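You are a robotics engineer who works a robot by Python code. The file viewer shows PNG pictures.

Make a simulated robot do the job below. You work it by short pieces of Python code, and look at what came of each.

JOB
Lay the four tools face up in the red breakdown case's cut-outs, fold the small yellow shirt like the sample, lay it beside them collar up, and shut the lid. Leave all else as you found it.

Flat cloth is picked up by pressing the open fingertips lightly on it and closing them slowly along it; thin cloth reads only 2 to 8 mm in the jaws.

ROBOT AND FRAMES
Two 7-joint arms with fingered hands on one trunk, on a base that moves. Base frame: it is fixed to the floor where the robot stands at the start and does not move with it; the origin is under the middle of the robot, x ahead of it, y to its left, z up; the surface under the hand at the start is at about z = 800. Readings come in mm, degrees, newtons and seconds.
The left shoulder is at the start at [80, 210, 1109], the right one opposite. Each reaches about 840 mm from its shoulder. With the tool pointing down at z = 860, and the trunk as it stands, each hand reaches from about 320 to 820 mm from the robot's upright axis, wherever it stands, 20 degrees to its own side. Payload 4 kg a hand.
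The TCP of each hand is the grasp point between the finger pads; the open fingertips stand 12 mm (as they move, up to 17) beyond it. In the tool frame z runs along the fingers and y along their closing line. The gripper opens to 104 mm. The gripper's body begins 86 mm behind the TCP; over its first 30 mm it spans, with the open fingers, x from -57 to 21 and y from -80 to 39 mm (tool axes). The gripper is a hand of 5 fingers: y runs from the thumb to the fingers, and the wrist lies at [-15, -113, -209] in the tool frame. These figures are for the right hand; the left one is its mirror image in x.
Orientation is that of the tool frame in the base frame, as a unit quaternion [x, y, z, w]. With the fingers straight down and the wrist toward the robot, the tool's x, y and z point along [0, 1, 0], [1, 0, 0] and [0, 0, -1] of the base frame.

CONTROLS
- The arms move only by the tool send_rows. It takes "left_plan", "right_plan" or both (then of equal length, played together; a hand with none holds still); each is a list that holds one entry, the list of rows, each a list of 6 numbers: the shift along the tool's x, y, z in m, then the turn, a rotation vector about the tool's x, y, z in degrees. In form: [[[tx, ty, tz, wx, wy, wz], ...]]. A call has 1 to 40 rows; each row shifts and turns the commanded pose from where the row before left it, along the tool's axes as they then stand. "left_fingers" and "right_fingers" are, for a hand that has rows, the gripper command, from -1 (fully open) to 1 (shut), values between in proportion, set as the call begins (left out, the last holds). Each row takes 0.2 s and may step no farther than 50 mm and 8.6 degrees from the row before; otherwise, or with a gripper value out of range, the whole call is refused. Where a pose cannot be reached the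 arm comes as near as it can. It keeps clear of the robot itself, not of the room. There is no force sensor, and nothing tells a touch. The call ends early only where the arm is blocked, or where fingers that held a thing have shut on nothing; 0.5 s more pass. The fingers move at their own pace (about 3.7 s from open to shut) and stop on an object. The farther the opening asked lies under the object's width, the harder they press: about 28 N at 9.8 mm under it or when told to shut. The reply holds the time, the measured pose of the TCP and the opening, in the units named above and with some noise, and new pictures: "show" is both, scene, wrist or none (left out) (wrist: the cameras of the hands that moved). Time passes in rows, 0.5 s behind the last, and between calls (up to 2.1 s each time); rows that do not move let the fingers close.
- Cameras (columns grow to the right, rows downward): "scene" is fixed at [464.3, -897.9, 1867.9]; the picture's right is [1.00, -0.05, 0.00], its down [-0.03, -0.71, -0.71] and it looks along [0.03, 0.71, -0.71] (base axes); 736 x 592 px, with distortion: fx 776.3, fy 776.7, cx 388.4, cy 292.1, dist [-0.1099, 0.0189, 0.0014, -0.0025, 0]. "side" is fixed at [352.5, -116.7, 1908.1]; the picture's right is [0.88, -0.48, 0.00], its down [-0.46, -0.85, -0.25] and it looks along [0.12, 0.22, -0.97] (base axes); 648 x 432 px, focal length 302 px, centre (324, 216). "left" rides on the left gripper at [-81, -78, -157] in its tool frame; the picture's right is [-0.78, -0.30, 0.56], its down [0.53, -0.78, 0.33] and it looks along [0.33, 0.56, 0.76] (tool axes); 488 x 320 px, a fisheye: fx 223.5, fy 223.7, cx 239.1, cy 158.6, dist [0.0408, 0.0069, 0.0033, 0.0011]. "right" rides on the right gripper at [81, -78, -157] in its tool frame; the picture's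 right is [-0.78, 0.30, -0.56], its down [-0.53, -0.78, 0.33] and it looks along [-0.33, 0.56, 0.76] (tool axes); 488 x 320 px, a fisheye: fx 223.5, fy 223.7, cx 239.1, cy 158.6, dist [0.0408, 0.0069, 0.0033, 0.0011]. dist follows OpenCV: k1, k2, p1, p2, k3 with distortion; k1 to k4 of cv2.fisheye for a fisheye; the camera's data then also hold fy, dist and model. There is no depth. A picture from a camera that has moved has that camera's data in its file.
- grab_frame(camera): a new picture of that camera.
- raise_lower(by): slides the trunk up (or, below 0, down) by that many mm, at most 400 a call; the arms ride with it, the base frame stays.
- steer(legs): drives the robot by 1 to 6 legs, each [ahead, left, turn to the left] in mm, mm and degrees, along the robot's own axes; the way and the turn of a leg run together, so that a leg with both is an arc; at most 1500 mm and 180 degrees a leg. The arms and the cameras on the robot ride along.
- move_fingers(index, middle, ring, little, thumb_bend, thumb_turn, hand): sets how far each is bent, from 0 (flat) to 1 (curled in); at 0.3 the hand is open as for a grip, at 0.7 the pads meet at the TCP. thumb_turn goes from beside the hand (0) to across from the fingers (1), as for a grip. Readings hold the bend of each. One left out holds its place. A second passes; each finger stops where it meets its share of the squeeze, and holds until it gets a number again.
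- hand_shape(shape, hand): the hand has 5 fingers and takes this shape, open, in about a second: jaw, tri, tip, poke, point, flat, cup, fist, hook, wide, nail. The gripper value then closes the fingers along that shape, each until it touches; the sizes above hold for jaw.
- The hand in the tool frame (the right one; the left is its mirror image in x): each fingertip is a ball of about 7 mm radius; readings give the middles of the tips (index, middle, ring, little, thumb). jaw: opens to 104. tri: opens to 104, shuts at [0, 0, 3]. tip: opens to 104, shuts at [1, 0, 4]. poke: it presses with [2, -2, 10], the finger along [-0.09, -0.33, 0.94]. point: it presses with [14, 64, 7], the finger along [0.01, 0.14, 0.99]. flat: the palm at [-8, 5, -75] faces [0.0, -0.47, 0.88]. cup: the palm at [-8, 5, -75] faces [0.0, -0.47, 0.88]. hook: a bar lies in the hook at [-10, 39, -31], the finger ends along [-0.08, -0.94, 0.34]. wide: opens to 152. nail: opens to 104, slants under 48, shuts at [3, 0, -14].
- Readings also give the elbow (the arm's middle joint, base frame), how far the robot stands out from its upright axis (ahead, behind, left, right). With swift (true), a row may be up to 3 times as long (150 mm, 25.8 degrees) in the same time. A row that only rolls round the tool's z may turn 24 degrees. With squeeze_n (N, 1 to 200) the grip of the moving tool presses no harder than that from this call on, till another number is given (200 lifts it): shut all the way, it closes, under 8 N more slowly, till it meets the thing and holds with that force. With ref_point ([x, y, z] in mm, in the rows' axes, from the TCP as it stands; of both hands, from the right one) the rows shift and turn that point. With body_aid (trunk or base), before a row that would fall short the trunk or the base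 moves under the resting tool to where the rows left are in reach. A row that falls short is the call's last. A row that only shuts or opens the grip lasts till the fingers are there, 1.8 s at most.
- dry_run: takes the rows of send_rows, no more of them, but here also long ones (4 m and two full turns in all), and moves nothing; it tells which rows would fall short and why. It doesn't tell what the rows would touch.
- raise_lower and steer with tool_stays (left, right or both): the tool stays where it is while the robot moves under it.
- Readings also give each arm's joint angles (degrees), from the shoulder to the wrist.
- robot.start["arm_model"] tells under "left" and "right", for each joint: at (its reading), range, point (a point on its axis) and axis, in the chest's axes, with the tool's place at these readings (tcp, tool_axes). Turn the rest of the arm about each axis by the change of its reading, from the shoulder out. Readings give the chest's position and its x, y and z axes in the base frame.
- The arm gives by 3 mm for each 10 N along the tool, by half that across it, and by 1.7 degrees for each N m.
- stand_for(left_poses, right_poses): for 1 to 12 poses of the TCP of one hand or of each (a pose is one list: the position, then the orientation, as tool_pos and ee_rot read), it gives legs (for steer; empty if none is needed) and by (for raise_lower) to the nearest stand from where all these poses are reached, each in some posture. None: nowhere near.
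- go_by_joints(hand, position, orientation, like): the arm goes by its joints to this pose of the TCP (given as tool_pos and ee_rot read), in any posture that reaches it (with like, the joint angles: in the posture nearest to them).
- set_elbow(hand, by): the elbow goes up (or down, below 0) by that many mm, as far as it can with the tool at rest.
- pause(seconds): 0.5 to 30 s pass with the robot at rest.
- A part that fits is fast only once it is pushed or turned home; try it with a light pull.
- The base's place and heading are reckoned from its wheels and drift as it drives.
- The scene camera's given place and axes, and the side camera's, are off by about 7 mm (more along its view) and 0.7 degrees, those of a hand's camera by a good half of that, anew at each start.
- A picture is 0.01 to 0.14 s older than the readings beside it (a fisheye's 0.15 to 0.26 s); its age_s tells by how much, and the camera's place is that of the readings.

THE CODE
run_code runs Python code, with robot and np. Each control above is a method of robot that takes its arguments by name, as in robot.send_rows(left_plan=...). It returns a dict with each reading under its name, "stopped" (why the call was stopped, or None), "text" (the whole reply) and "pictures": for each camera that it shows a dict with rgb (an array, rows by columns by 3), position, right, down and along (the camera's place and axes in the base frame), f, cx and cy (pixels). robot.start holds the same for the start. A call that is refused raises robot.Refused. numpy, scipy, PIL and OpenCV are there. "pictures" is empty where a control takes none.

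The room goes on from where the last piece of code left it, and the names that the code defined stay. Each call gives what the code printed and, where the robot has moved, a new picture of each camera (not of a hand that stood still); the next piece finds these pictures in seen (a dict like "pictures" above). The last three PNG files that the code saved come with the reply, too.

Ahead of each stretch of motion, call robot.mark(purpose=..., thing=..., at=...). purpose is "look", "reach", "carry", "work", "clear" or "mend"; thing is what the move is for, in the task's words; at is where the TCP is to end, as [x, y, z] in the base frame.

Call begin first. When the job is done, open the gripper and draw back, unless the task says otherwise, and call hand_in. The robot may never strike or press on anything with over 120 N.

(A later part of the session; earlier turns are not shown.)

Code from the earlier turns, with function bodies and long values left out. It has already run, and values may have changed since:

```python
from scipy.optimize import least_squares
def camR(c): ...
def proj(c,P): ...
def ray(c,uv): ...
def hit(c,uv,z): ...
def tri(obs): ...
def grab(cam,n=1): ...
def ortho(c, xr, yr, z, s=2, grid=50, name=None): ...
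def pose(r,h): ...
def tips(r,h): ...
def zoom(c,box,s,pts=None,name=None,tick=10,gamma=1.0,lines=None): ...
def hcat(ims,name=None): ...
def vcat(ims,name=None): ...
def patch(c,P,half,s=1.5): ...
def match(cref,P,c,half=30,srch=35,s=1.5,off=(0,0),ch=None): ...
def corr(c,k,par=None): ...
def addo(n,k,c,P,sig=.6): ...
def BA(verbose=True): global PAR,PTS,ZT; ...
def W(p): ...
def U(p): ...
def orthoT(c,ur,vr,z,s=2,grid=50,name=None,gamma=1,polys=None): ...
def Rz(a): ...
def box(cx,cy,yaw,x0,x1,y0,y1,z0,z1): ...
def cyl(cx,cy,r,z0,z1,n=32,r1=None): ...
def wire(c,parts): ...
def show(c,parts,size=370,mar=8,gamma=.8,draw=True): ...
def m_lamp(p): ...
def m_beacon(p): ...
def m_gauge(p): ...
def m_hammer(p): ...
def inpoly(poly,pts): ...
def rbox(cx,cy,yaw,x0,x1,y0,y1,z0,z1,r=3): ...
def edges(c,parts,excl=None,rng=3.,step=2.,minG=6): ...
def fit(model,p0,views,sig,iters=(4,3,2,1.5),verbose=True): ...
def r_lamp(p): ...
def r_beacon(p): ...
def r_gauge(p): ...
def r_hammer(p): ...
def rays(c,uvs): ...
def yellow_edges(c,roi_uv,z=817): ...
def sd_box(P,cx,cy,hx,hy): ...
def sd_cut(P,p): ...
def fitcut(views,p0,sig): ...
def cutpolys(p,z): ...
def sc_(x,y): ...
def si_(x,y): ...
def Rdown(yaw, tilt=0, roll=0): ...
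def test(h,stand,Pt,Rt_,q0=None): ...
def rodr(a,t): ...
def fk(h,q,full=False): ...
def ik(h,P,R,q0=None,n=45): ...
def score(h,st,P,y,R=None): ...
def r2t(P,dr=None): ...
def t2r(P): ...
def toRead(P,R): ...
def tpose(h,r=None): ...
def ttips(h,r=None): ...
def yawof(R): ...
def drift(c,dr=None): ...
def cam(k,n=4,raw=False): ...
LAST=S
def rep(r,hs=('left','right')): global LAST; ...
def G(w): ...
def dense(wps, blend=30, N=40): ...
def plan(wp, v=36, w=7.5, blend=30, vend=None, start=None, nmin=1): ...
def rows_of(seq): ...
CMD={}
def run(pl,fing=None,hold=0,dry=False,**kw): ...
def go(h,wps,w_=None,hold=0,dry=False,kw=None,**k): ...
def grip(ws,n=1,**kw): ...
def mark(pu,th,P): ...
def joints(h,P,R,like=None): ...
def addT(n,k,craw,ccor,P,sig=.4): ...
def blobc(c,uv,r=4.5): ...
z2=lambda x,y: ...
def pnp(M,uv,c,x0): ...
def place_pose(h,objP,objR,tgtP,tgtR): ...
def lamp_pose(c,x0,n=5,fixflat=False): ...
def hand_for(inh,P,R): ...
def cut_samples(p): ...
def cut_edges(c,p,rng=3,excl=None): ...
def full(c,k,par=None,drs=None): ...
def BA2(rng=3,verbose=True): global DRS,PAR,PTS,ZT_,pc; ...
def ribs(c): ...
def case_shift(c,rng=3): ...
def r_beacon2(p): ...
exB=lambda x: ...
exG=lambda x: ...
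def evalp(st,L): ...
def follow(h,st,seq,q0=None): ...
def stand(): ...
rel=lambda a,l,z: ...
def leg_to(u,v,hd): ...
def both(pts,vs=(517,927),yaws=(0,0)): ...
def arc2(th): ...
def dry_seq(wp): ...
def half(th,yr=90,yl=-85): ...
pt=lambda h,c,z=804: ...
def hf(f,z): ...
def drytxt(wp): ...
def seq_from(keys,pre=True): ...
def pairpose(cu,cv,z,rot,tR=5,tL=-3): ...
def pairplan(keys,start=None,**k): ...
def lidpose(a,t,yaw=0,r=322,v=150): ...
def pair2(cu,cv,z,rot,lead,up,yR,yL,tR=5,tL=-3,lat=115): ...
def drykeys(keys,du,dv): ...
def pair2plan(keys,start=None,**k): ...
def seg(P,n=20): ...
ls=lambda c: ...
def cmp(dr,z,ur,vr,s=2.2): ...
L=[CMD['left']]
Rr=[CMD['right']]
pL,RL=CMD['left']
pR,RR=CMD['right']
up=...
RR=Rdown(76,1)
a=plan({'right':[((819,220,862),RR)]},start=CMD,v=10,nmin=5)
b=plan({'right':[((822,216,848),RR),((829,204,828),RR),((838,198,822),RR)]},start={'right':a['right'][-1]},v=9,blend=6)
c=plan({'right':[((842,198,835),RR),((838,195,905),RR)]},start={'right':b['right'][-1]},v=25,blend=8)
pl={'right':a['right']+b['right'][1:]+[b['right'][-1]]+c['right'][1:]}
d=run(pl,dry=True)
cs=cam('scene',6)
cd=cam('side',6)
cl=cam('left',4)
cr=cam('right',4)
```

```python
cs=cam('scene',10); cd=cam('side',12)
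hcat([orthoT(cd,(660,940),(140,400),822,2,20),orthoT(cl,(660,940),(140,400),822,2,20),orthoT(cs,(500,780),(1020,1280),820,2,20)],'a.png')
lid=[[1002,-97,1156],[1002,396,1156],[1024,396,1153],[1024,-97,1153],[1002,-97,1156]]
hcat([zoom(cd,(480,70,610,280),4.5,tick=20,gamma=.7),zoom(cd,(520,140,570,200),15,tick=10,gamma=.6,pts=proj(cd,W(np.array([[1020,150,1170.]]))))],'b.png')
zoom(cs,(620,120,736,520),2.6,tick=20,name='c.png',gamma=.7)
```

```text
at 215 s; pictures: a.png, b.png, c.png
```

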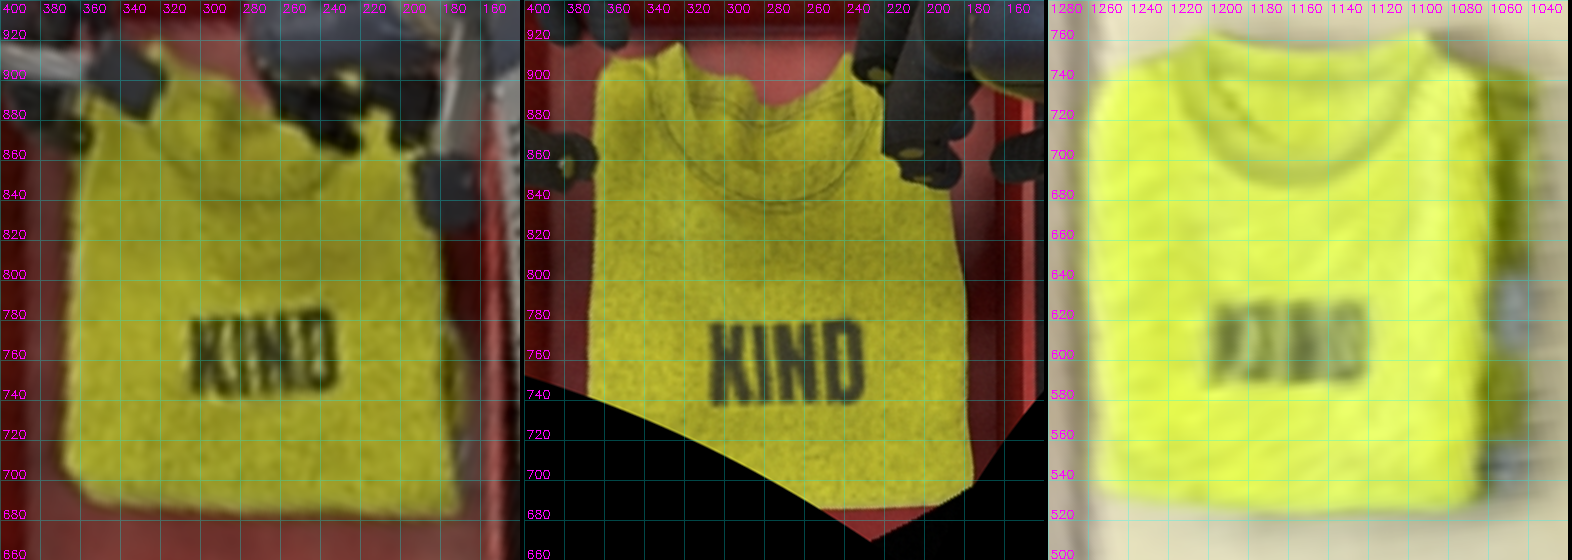

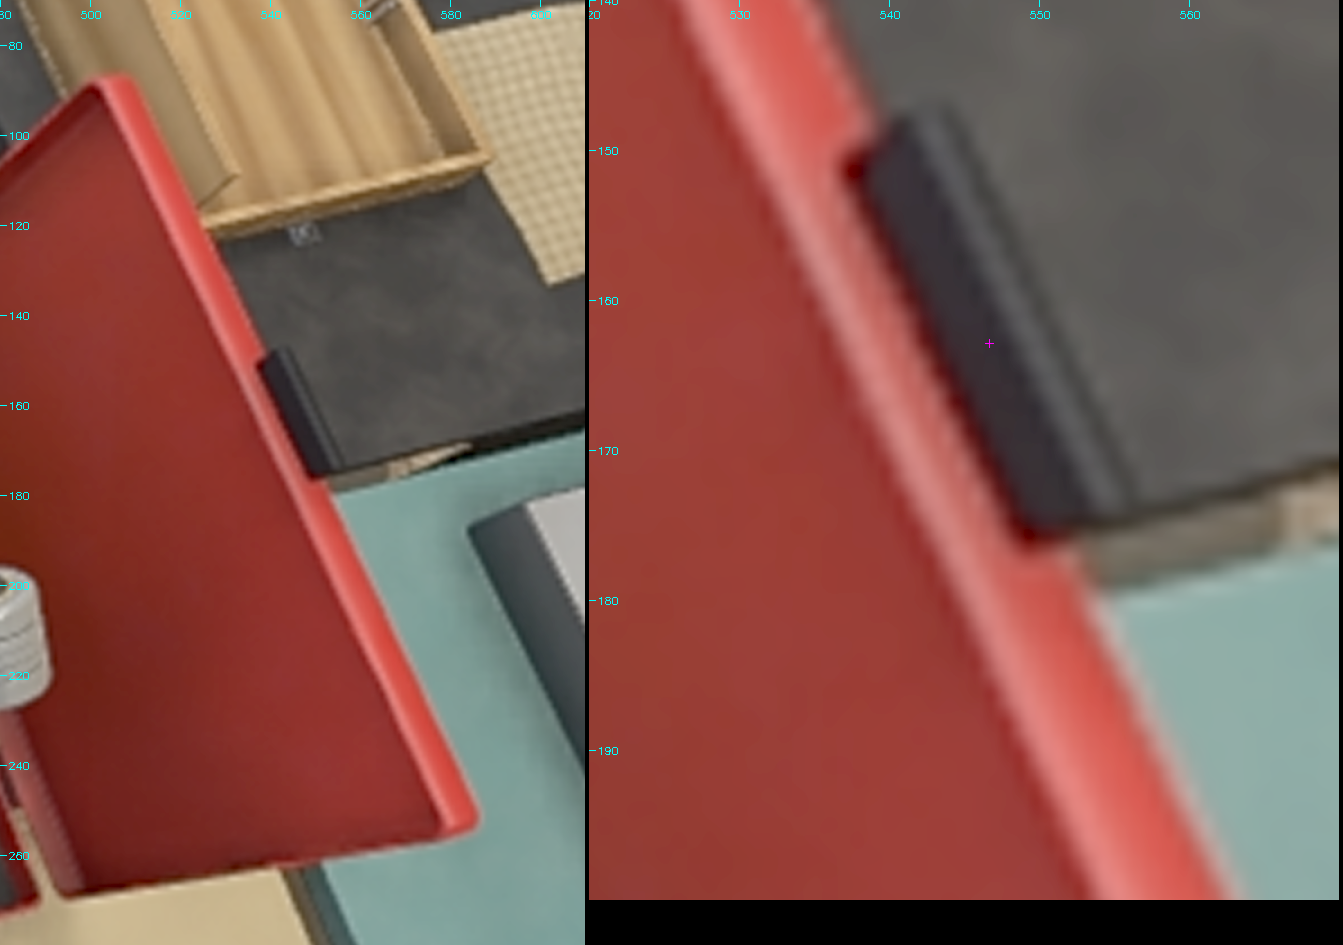

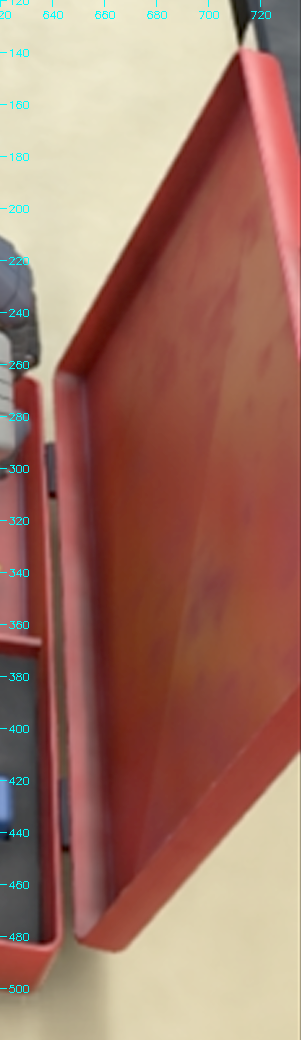

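```python
st=stand(); print(st)
print(Rdown(0,0,20).apply([0,0,1]))
q0=LAST['left_joint angles']
for dz in (0,60):
  s2=list(st); s2[3]+=dz
  for v in (150,170):
    for t0 in (0,8,15):
        print(dz,v,t0,[ (yw,ro,evalp(s2,[('left',np.array([1020,v,1168.]),Rdown(yw,t0,ro))])[0]) for yw in (0,-10) for ro in (0,-15,-25)])
```

```text
[np.float64(268.5233225013277), np.float64(195.6828124104633), np.float64(-1.5999999999999996), 150.0]
[ 0.   0.3 -0.9]
0 150 0 [(0, 0, -170), (0, -15, -3), (0, -25, 6), (-10, 0, -170), (-10, -15, -21), (-10, -25, -6)]
0 150 8 [(0, 0, 3), (0, -15, 17), (0, -25, 22), (-10, 0, 7), (-10, -15, 13), (-10, -25, 15)]
0 150 15 [(0, 0, 18), (0, -15, 28), (0, -25, 31), (-10, 0, 22), (-10, -15, 25), (-10, -25, 26)]
0 170 0 [(0, 0, -66), (0, -15, 2), (0, -25, 10), (-10, 0, -54), (-10, -15, -6), (-10, -25, -1)]
0 170 8 [(0, 0, 9), (0, -15, 20), (0, -25, 24), (-10, 0, 12), (-10, -15, 16), (-10, -25, 17)]
0 170 15 [(0, 0, 22), (0, -15, 30), (0, -25, 33), (-10, 0, 25), (-10, -15, 28), (-10, -25, 27)]
60 150 0 [(0, 0, -60), (0, -15, 3), (0, -25, 11), (-10, 0, -38), (-10, -15, -3), (-10, -25, 0)]
60 150 8 [(0, 0, 9), (0, -15, 20), (0, -25, 24), (-10, 0, 12), (-10, -15, 17), (-10, -25, 17)]
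60 150 15 [(0, 0, 21), (0, -15, 30), (0, -25, 32), (-10, 0, 24), (-10, -15, 27), (-10, -25, 27)]
60 170 0 [(0, 0, -10), (0, -15, 8), (0, -25, 14), (-10, 0, -6), (-10, -15, 1), (-10, -25, 3)]
60 170 8 [(0, 0, 14), (0, -15, 23), (0, -25, 27), (-10, 0, 16), (-10, -15, 19), (-10, -25, 20)]
60 170 15 [(0, 0, 25), (0, -15, 32), (0, -25, 34), (-10, 0, 28), (-10, -15, 30), (-10, -25, 29)]
at 215 s; pictures: none, as the robot has not moved
```

```python
wp={'left':[((852,330,965),Rdown(-4,3)),((880,235,1150),Rdown(-2,10,-6)),((975,165,1215),Rdown(0,12,-12))],
    'right':[((815,165,960),Rdown(72,3)),((690,0,985),Rdown(50,10)),((590,-170,965),Rdown(25,12))]}
pl=plan(wp,start=CMD,v=36,blend=40)
d=run(pl,dry=True)
if 'every row' in d['text']:
    mark('reach',"red breakdown case's lid",(975,165,1215))
    r=run(pl,{'left':G(34),'right':G(60)})
cs=cam('scene',6); cd=cam('side',6); cl=cam('left',6); cr=cam('right',4)
zoom(cl,(120,60,420,320),4,tick=20,name='a.png',gamma=.75)
hcat([zoom(cs,(460,240,650,390),5,tick=20),zoom(cd,(350,120,480,250),6,tick=20)],'b.png')
```

```text
16 rows: every row is in reach
left fingertips at the last pose, as now bent (base frame): [[1005.0, -92.0, 1218.0], [1009.0, -76.0, 1215.0], [976.0, -39.0, 1262.0], [978.0, -27.0, 1266.0], [962.0, -73.0, 1207.0]]
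right fingertips at the last pose, as now bent (base frame): [[540.0, -298.0, 963.0], [543.0, -316.0, 963.0], [517.0, -337.0, 1017.0], [517.0, -349.0, 1024.0], [519.0, -312.0, 960.0]]
t 218.9 stopped None base [307.0, 123.4, -15.7] chest z 1258.9
  left [ 975.5  165.6 1214.7] yaw -0.0 z [0.2, -0.2, -0.96] w 35.0 q [-7, 81, -27, 54, 16, -81, 34] el [ 644.  368. 1193.]
  right [ 591.  -169.6  964.9] yaw 25.1 z [0.19, 0.09, -0.98] w 57.5 q [28, 10, 37, 117, 49, -115, -65] el [375. -24. 961.]
at 219 s; pictures: scene, right, left, side, a.png, b.png
```

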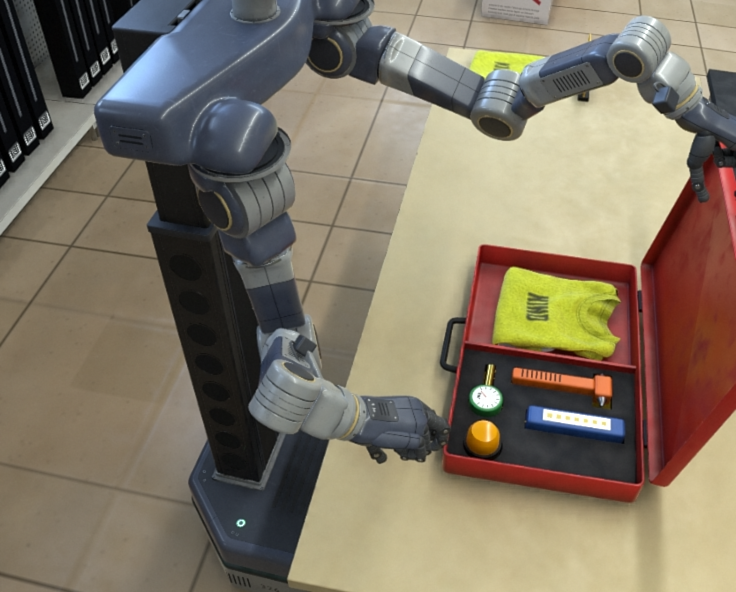

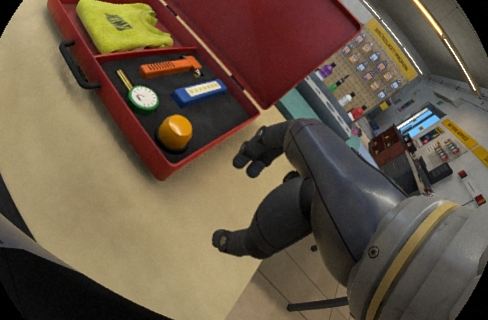

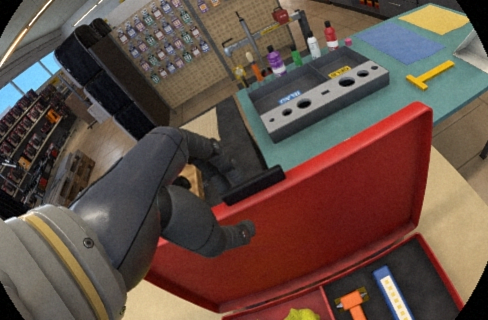

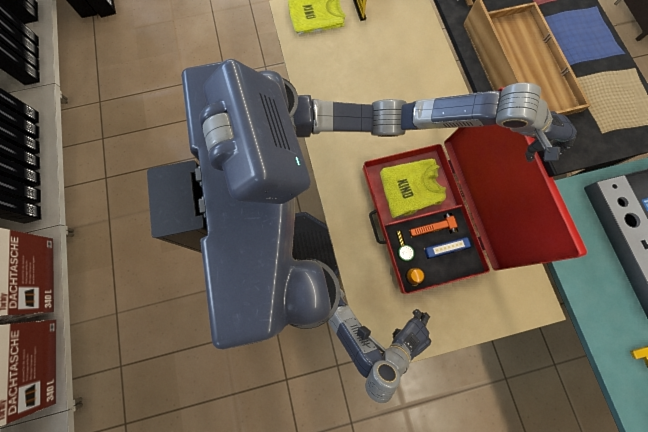

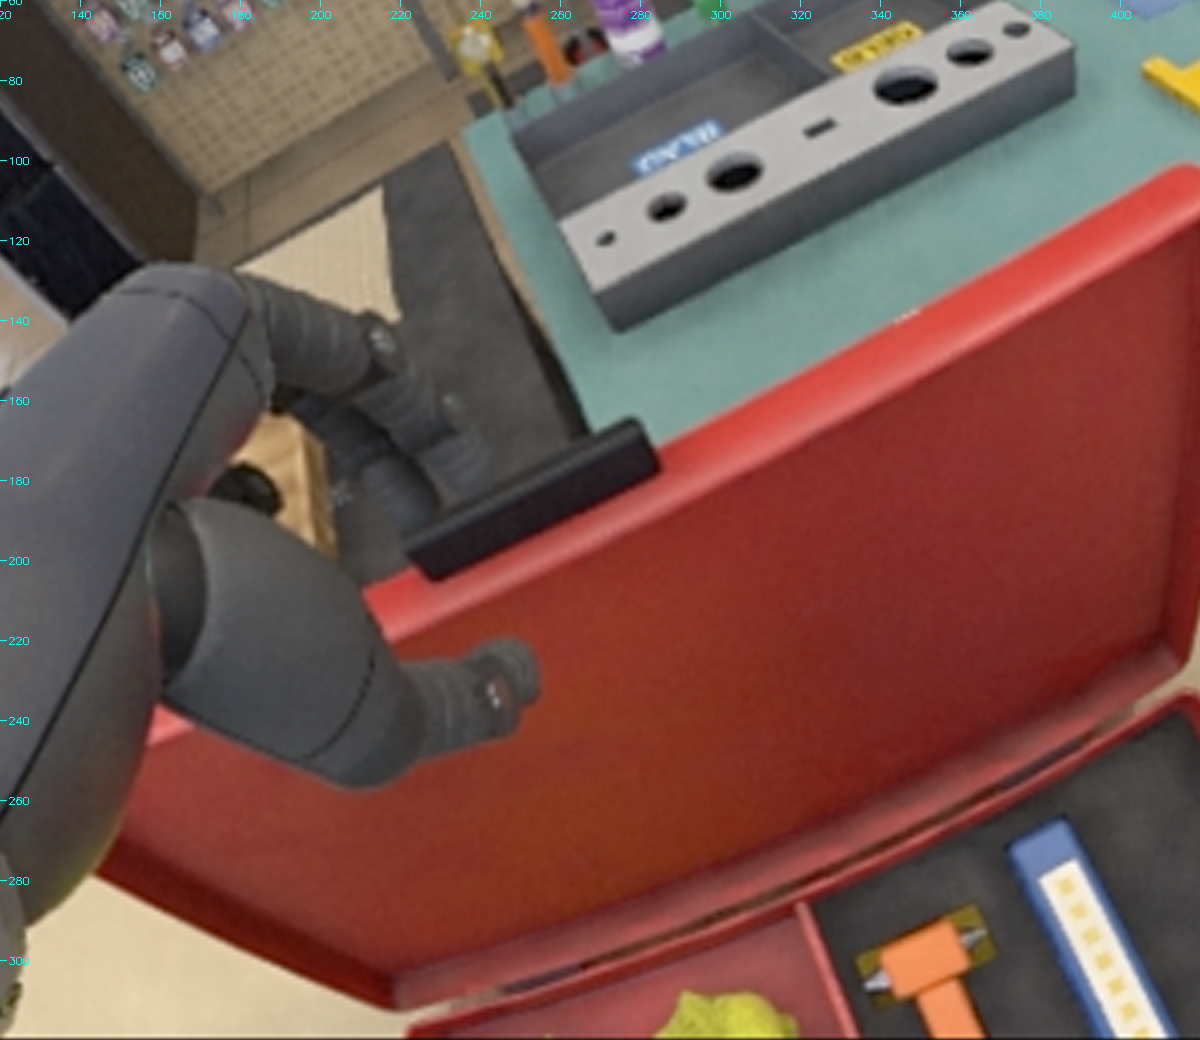

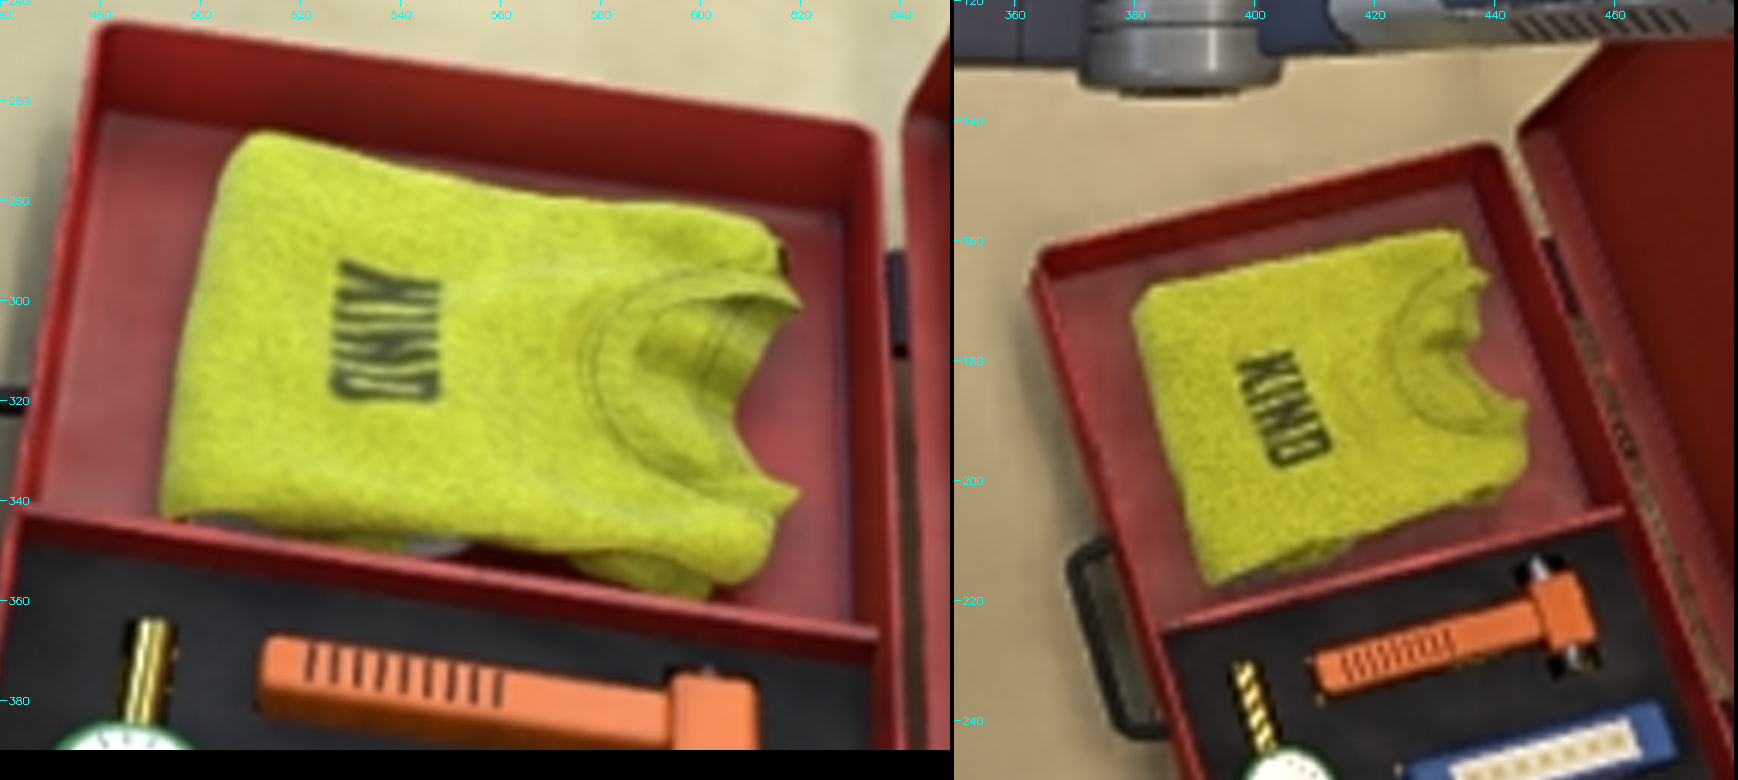

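```python
cl=cam('left',12); cr=cam('right',12); cs=cam('scene',10)
print(U(cl['position']),U(cr['position']),U(cs['position']))
hcat([zoom(cl,(205,150,305,225),10,tick=10,gamma=.55),zoom(cl,(385,90,445,260),5,tick=10,gamma=.7)],'a.png')
hcat([zoom(cr,(215,0,380,125),6.5,tick=10,gamma=.7),zoom(cl,(205,270,330,320),6,tick=10,gamma=.7)],'b.png')
hcat([zoom(cs,(625,405,700,510),9,tick=10,gamma=.7),zoom(cs,(620,240,680,325),11,tick=10,gamma=.7)],'c.png')
```

```text
[ 862.1  112.3 1369.5] [ 454.5 -141.7 1105.6] [ 676.3 -763.2 1877.5]
at 219 s; pictures: a.png, b.png, c.png
```

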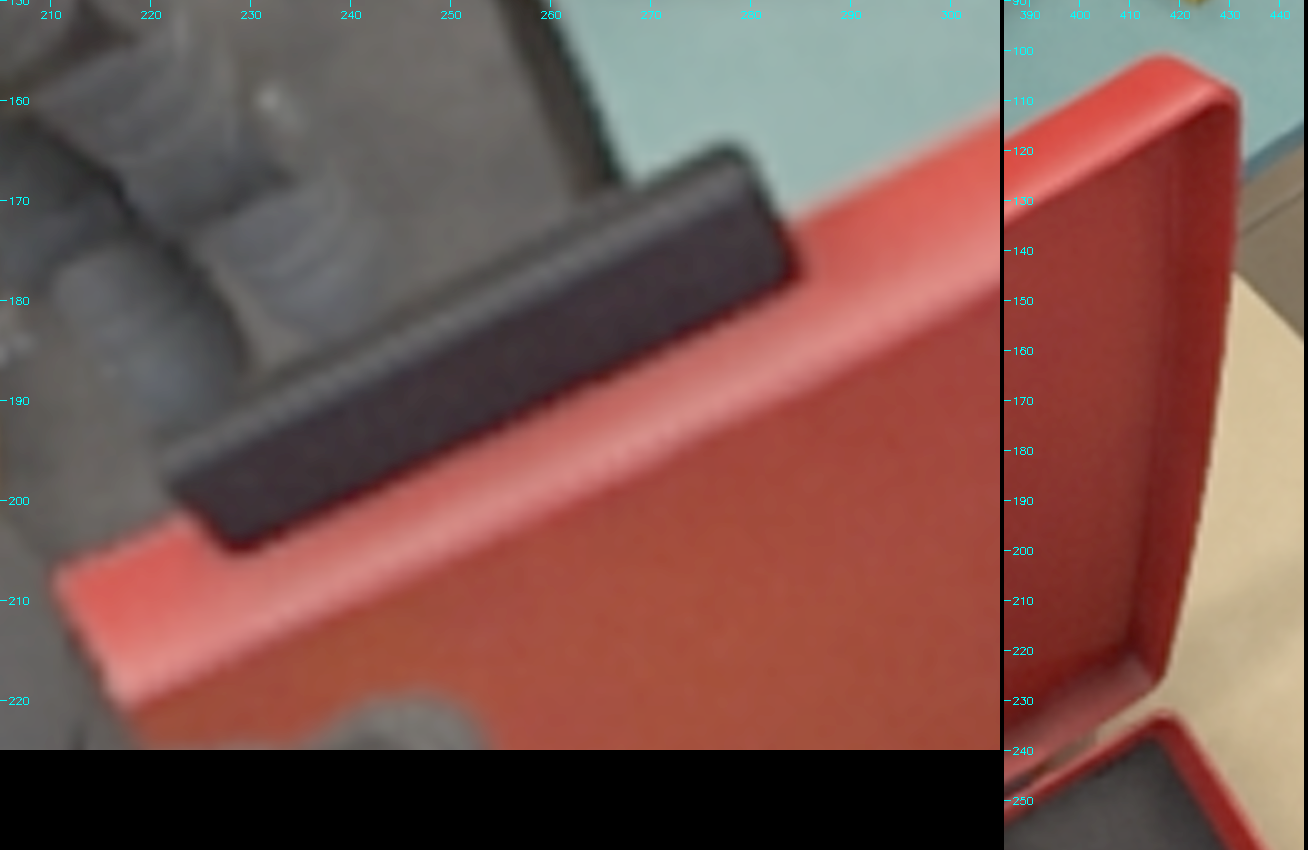

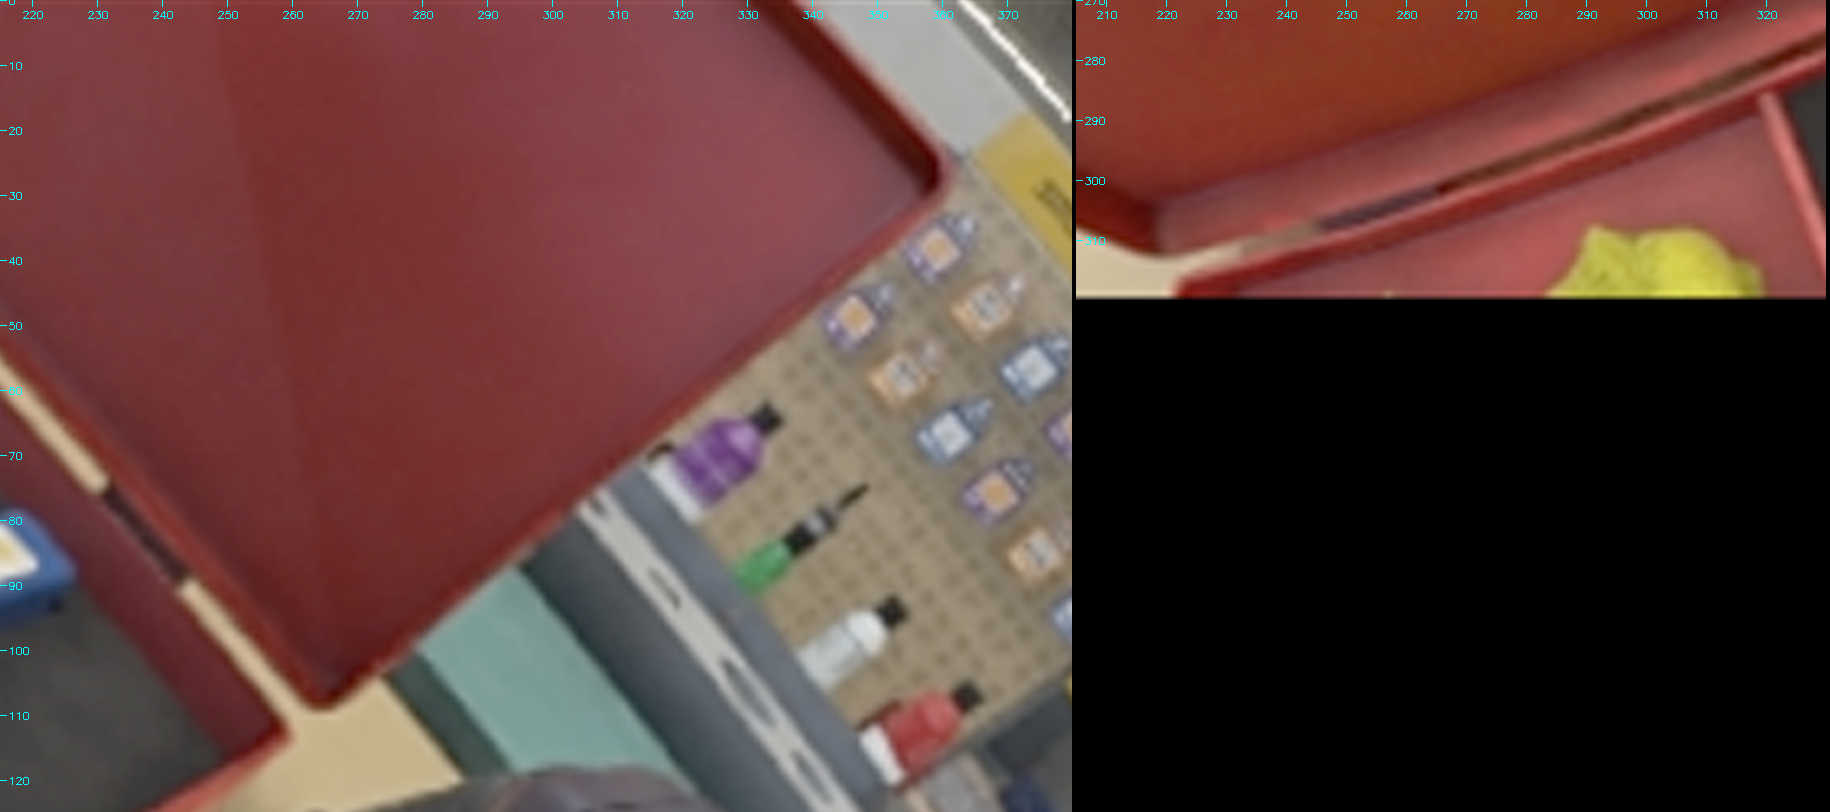

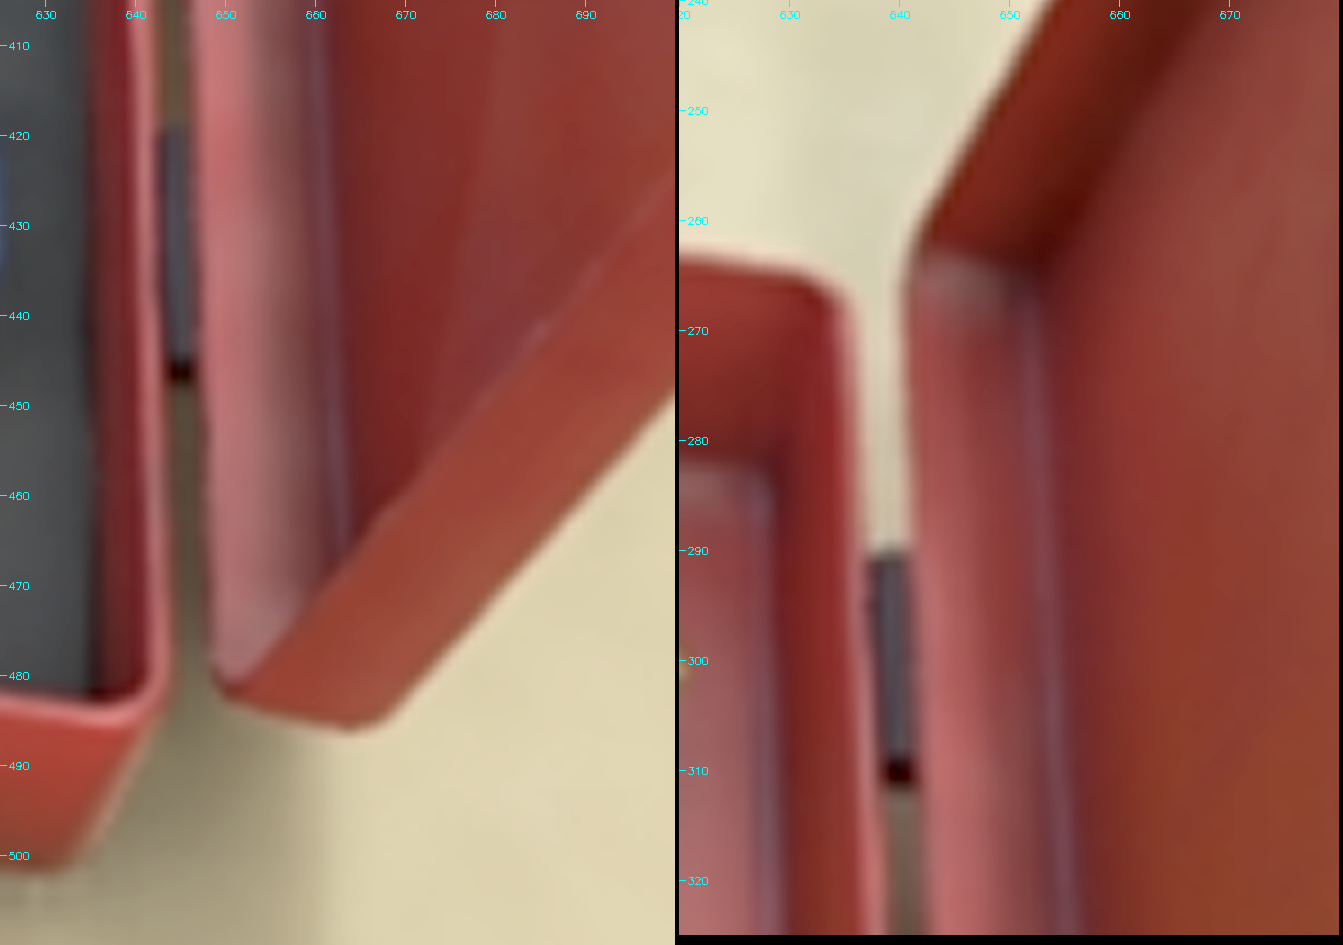

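```python
names=['hu','hz','th','rw','D','d0','d1','rt','t0','t1','vR','vL','yaw']
x0=np.array([944,853,100,312,28,12,20,330,110,190,-97,399,0.]); sg=np.array([4,2,5,4,6,10,10,20,20,20,4,4,.5])
def LP(x,r,d,v,th=None):
    th=np.radians(x[2] if th is None else th); r,d,v=np.broadcast_arrays(r,d,v)
    P=np.stack([-r*np.cos(th)+d*np.sin(th),v-150,x[1]+r*np.sin(th)+d*np.cos(th)],-1)
    return Rz(x[12]).apply(P.reshape(-1,3))+[x[0],150,0]
def edges(x):
    hu,hz,th,rw,D,d0,d1,rt,t0,t1,vR,vL,_=x; V=np.linspace(-130,430,120); Rr=np.linspace(-10,345,100); Dd=np.linspace(-10,40,20)
    return dict(rimin=LP(x,rw-3,0,V),rim=LP(x,rw,0,V),sil=LP(x,rw-1,D-2,V),tb=LP(x,rw,d0,V),tti=LP(x,rt-1,d0,V),tto=LP(x,rt-.5,d1-.5,V),
      tR=LP(x,Rr,d0,t0),tL=LP(x,Rr,d0,t1),sR=LP(x,Rr,0,vR),sRo=LP(x,Rr,D-1,vR+1),sL=LP(x,Rr,0,vL),bot=LP(x,4,0,V),botR=LP(x,5,Dd,vR+1),ax=LP(x,0,0,V),topL=LP(x,rw-2,Dd,vL-2))
OB=[(cl,'rimin',[(218,221),(260,200.5),(305,179),(385,135),(420,113)]),(cl,'sil',[(211,206.5),(284,171.5),(305,160.5),(385,117.5),(410,103)]),
 (cl,'tb',[(230,205),(285,178)]),(cl,'tti',[(224,199),(279.5,168)]),(cl,'tto',[(222,195.3),(277,164)]),(cl,'tR',[(285,177),(280,167)]),(cl,'tL',[(228,205),(222.5,199.5)]),
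 (cl,'sR',[(432,115),(429,165),(417.5,222)]),(cl,'bot',[(400,236.5),(260,301.5),(230,310.5)]),
 (cr,'rim',[(337.5,0),(360,23)]),(cr,'sR',[(350,38),(300,80),(270,107)]),(cr,'bot',[(215,53),(260,106)]),
 (cs,'sR',[(660,471.5),(700,425)]),(cs,'sRo',[(675,478),(700,448.5)]),(cs,'botR',[(655,484),(662,485.7)]),(cs,'sL',[(643,259),(654,240),(709,143)]),(cs,'ax',[(644.7,433),(639.4,300)]),(cs,'topL',[(718,139)]),
 (cd,'tb',[(538,151),(549,175)]),(cd,'tto',[(544.3,147),(556.3,173)]),(cd,'rimin',[(526,140),(553.5,200)]),(cd,'sil',[(535,140),(563.5,200)])]
def dline(L,p):
    A=L[:-1];B=L[1:];e=B-A;t=np.clip(((p-A)*e).sum(1)/(e*e).sum(1),0,1);q=A+t[:,None]*e;i=np.nanargmin(np.linalg.norm(q-p,axis=1)); return (e[i,0]*(p-q[i])[1]-e[i,1]*(p-q[i])[0])/np.linalg.norm(e[i])
def resid(y,show=False):
    x=y[:13]; E=edges(x); out=[]; off={id(cr):y[13:15],id(cs):y[15:17],id(cd):y[17:19],id(cl):y[19:21]}
    for c,k,ps in OB:
        L=proj(c,W(E[k]))+off[id(c)]; rr_=[dline(L,np.array(p,float)) for p in ps]; out+=rr_
        if show: print(k,np.round(rr_,1))
    return np.r_[np.array(out)/.5,(x-x0)/sg,y[13:]/np.array([1,1,1,1,1,1,.6,.6])]
s=least_squares(resid,np.r_[x0,np.zeros(8)],loss='soft_l1'); XL=s.x[:13]; resid(s.x,True)
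cov=np.sqrt(np.diag(np.linalg.inv(s.jac.T@s.jac)))
print({n:(round(a,1),round(b,1)) for n,a,b in zip(names,XL.tolist(),cov.tolist())}, s.x[13:].round(1))
print('tab mid',LP(XL,(XL[3]+XL[7])/2,(XL[5]+XL[6])/2,150))
```

```text
rimin [-0.4  0.5 -0.2  0.   1.1]
sil [ 0.6 -0.1  0.  -0.4 -0.2]
tb [-0.3 -0.2]
tti [-2.   1.1]
tto [-2.3  1. ]
tR [-0.1  0.1]
tL [ 0.3 -0.3]
sR [-0.4  0.7 -0.4]
bot [0.6 0.  0. ]
rim [-0.6  0.1]
sR [-0.4 -0.1  1. ]
bot [ 0.7 -0. ]
sR [-0.1 -0. ]
sRo [ 0.8 -0.2]
botR [ 0.1 -0. ]
sL [0.3 0.4 0.1]
ax [-2.  -1.1]
topL [-1.9]
tb [1.  0.7]
tto [ 0.2 -0.2]
rimin [-0.4 -0.8]
sil [-0.1  0. ]
{'hu': (951.7, 1.4), 'hz': (852.3, 1.5), 'th': (99.9, 0.2), 'rw': (312.5, 1.2), 'D': (27.1, 0.6), 'd0': (13.1, 0.8), 'd1': (21.4, 3.3), 'rt': (329.2, 2.7), 't0': (118.3, 1.0), 't1': (195.5, 1.4), 'vR': (-92.4, 1.2), 'vL': (399.6, 3.0), 'yaw': (0.4, 0.1)} [ 1.  -0.3 -1.3 -0.1  0.5 -0.2 -0.7 -0.1]
tab mid [[1024.1  150.6 1165.4]]
at 219 s; pictures: none, as the robot has not moved
```

```python
hcat([orthoT(cr,(600,980),(-120,200),853,2.4,20),orthoT(cl,(780,980),(-120,200),853,2.4,20)],'a.png')
hcat([orthoT(cs,(600,980),(-120,200),853,2.4,20),orthoT(cd,(600,980),(-120,200),853,2.4,20)],'b.png')
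```

```text
at 219 s; pictures: a.png, b.png
```

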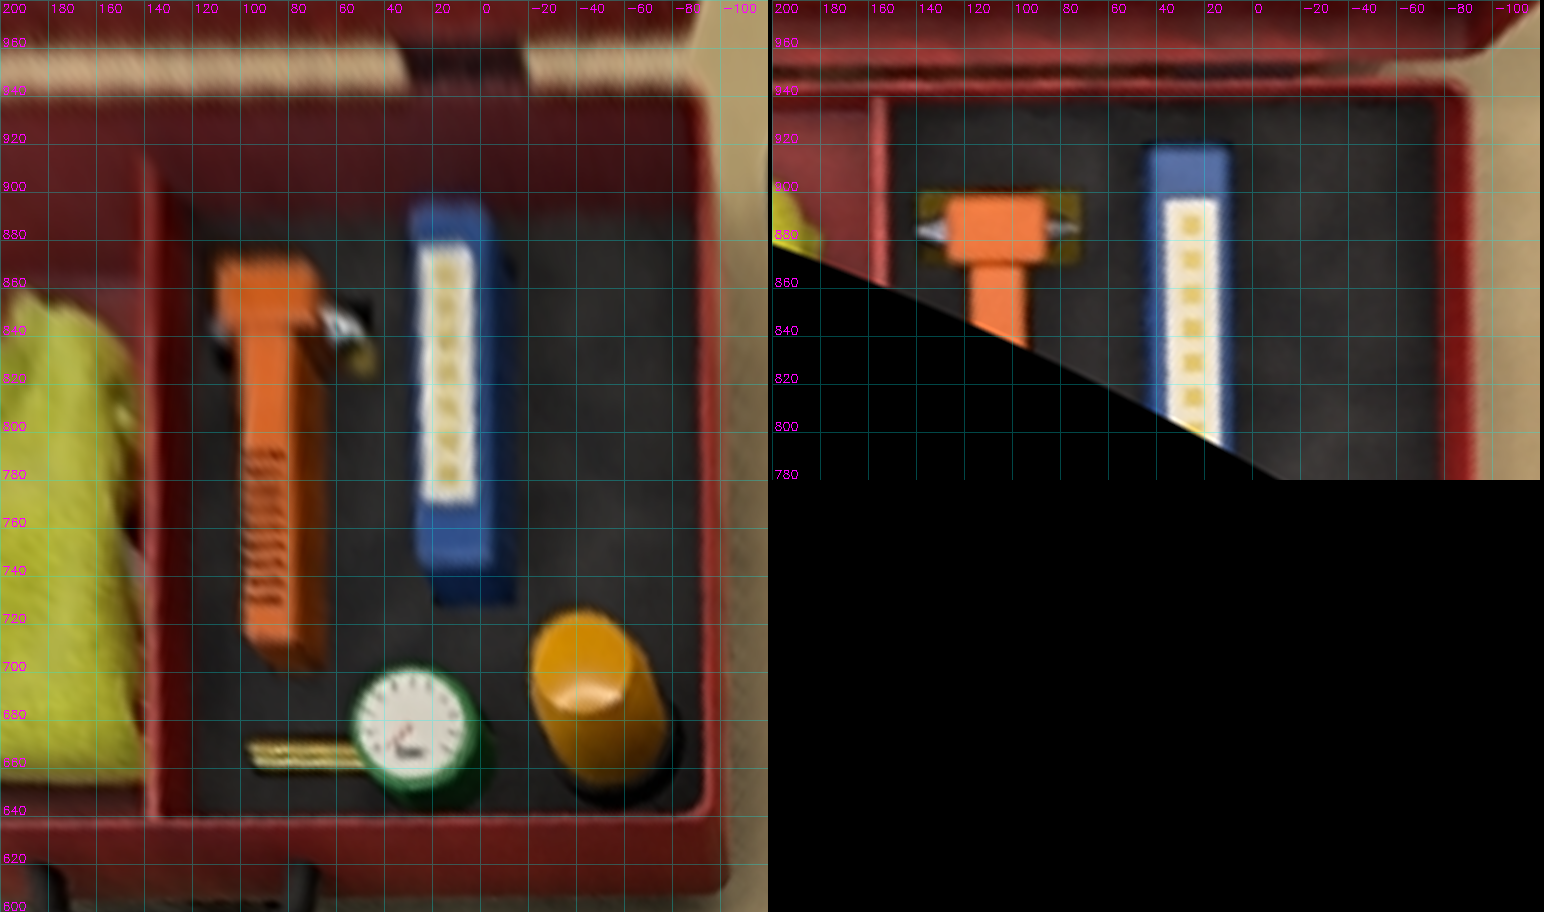

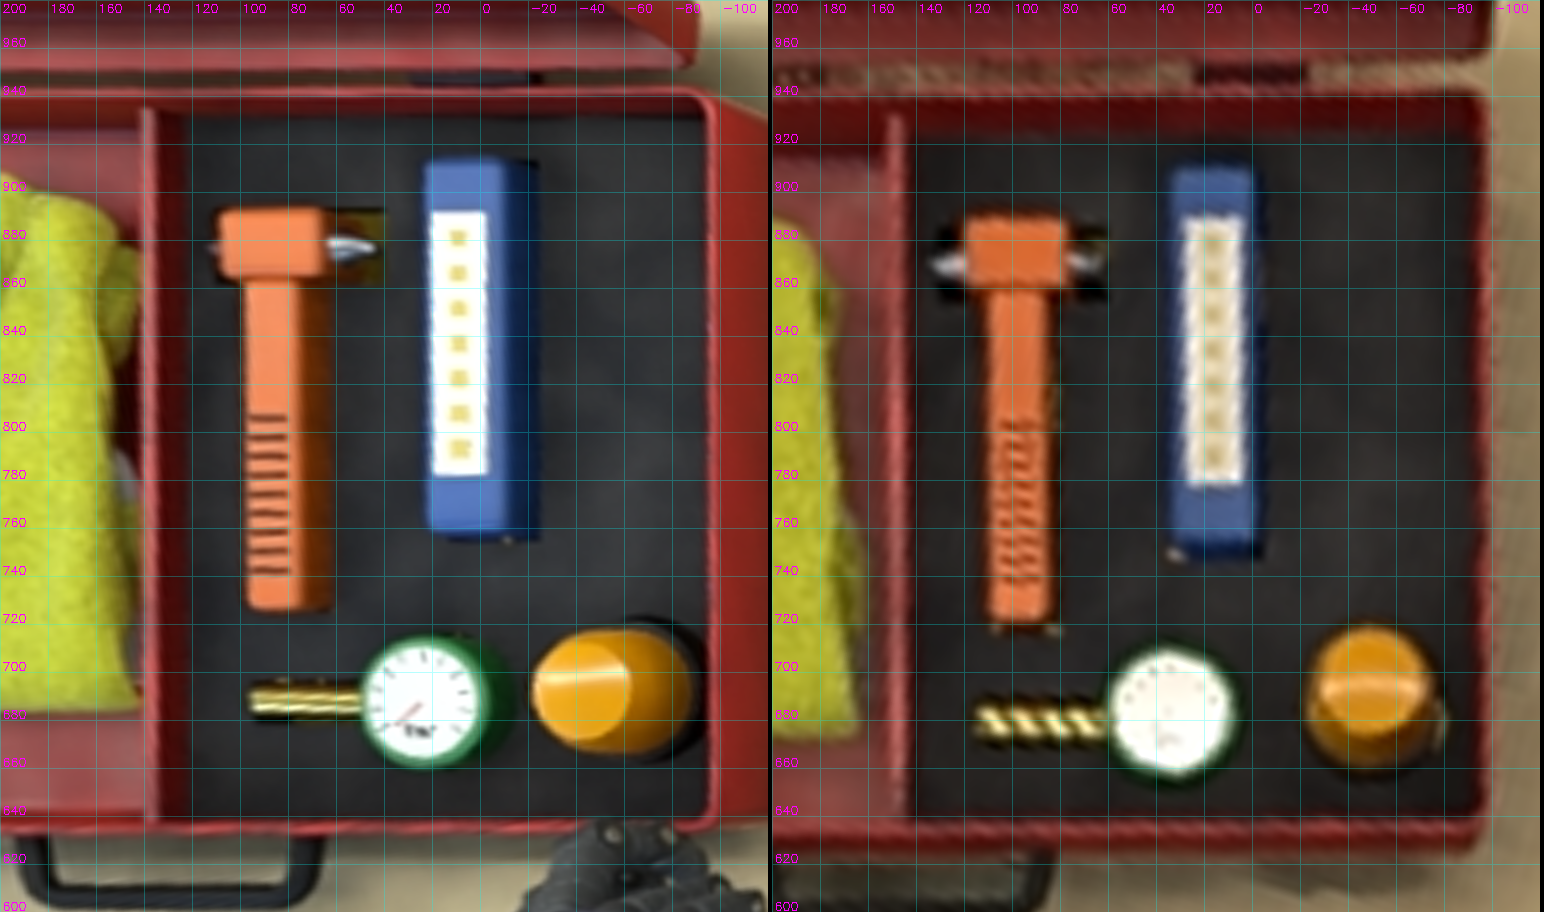

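```python
RW=314.; D0=13.1; D1=21.4
def lidP(th,r,d,v=160):
    t=np.radians(th); hu=np.interp(th,[0,100],[948,950]); return np.array([hu-r*np.cos(t)+d*np.sin(t),v,852+r*np.sin(t)+d*np.cos(t)])
def cage(th,alpha,w,rth=10,dth=None,roll=0,v=160):
    # pose from the thumb's ball: rth beyond the front wall, dth across the lid
    R=Rdown(0,90-th+alpha,roll); dth=D0-7 if dth is None else dth
    T=lidP(th,RW+rth,dth,v); return T-R.apply([0,-(w/2+7.6),3.5]),R
def tolid(P,th):
    o=lidP(th,0,0); t=np.radians(th); q=np.array(P)-o; return np.stack([-q[...,0]*np.cos(t)+q[...,2]*np.sin(t)-RW,q[...,0]*np.sin(t)+q[...,2]*np.cos(t)],-1)
Pg,Rg=cage(100,15,13,8.5,D0-7-2,-12); print(Pg)
Ps=Pg+[0,0,1.5]
pl=plan({'left':[(Ps+[-2,0,32],Rg),(Ps,Rg)]},start=CMD,v=20,blend=14,vend=.12)
for P,R in pl['left']: print(tolid(P+R.apply(np.array(LAST['left_fingertips']))[[0,1,4]],100).round(0).tolist())
d=run(pl,dry=True)
```

```text
[1023.8  160.7 1173.5]
[[54.0, -15.0], [53.0, -14.0], [36.0, -60.0]]
[[54.0, -7.0], [52.0, -6.0], [37.0, -52.0]]
[[53.0, 9.0], [51.0, 10.0], [37.0, -37.0]]
[[52.0, 23.0], [50.0, 24.0], [38.0, -23.0]]
[[45.0, 33.0], [43.0, 34.0], [32.0, -13.0]]
[[35.0, 37.0], [34.0, 38.0], [23.0, -10.0]]
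[[28.0, 38.0], [26.0, 39.0], [16.0, -8.0]]
[[23.0, 40.0], [21.0, 40.0], [11.0, -7.0]]
[[20.0, 40.0], [19.0, 41.0], [8.0, -6.0]]
8 rows: every row is in reach
left fingertips at the last pose, as now bent (base frame): [[1052.0, -108.0, 1175.0], [1056.0, -92.0, 1173.0], [1028.0, -56.0, 1224.0], [1030.0, -44.0, 1228.0], [1007.0, -88.0, 1170.0]]
at 219 s; pictures: scene, side
```

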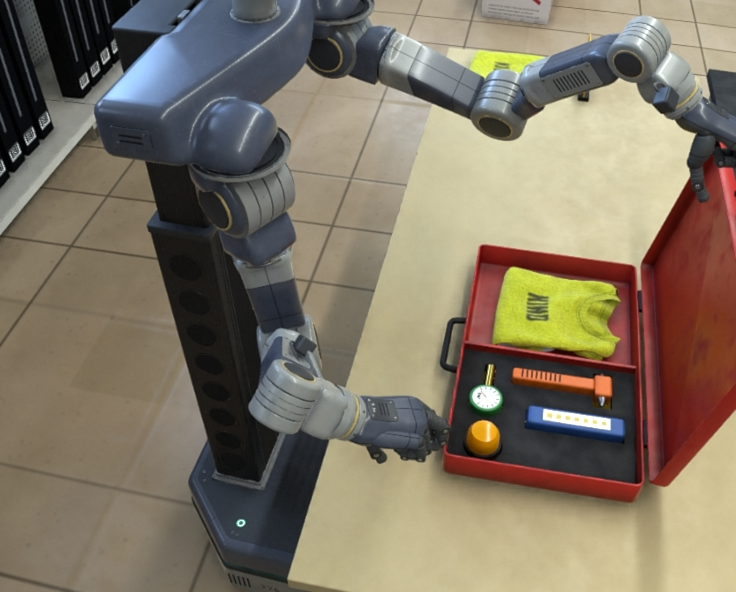

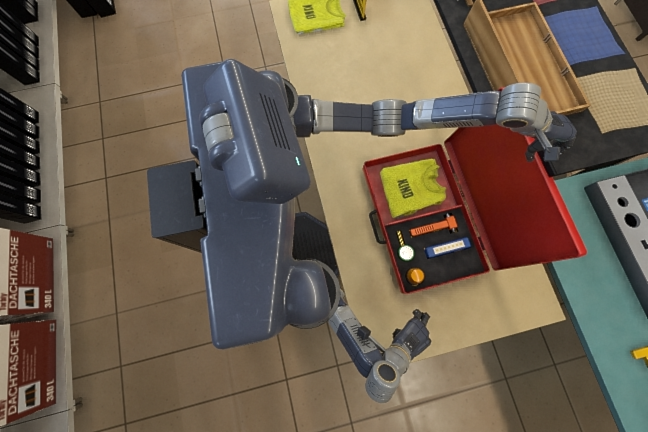

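```python
def arcpose(th):
    al=np.interp(th,[0,30,72,88,100],[-30,-20,0,8,15]); ro=np.interp(th,[0,70,100],[0,0,-12])
    w=np.interp(th,[0,62,72,100],[24,24,13,13]); rth=np.interp(th,[0,80,100],[10.5,10.5,8.5]); dth=np.interp(th,[0,85,100],[D0-7,D0-7,D0-9])
    return cage(th,al,w,rth,dth,ro)
t=drytxt({'left':[(Ps,Rg)]+[arcpose(a) for a in (100,92,85,72,60,48,36,24,12,0)]}); print(t[:600])
if 'every row' in t:
    mark('reach',"red breakdown case's lid",Ps)
    r=run(pl,{'left':G(24)})
    print(tolid(ttips('left')[[0,1,4]],100).round(1))
    cl=cam('left',8); E=edges(XL)
    hcat([zoom(cl,(180,140,310,250),7,tick=10,gamma=.55),zoom(cl,(180,140,310,250),7,tick=10,gamma=.55,lines=[proj(cl,W(E[k])) for k in ('rimin','sil','tb','tto')])],'a.png')
```

```text
every row is in reach
t 220.7 stopped None base [307.0, 123.4, -15.7] chest z 1259.0
  left [1024.2  161.1 1176.1] yaw 0.1 z [0.09, -0.21, -0.97] w 23.5 q [-12, 90, -25, 25, 19, -69, 28] el [ 647.  341. 1238.]
[[21.2 36. ]
 [17.1 36.9]
 [10.  -1.6]]
at 221 s; pictures: scene, left, side, a.png
```

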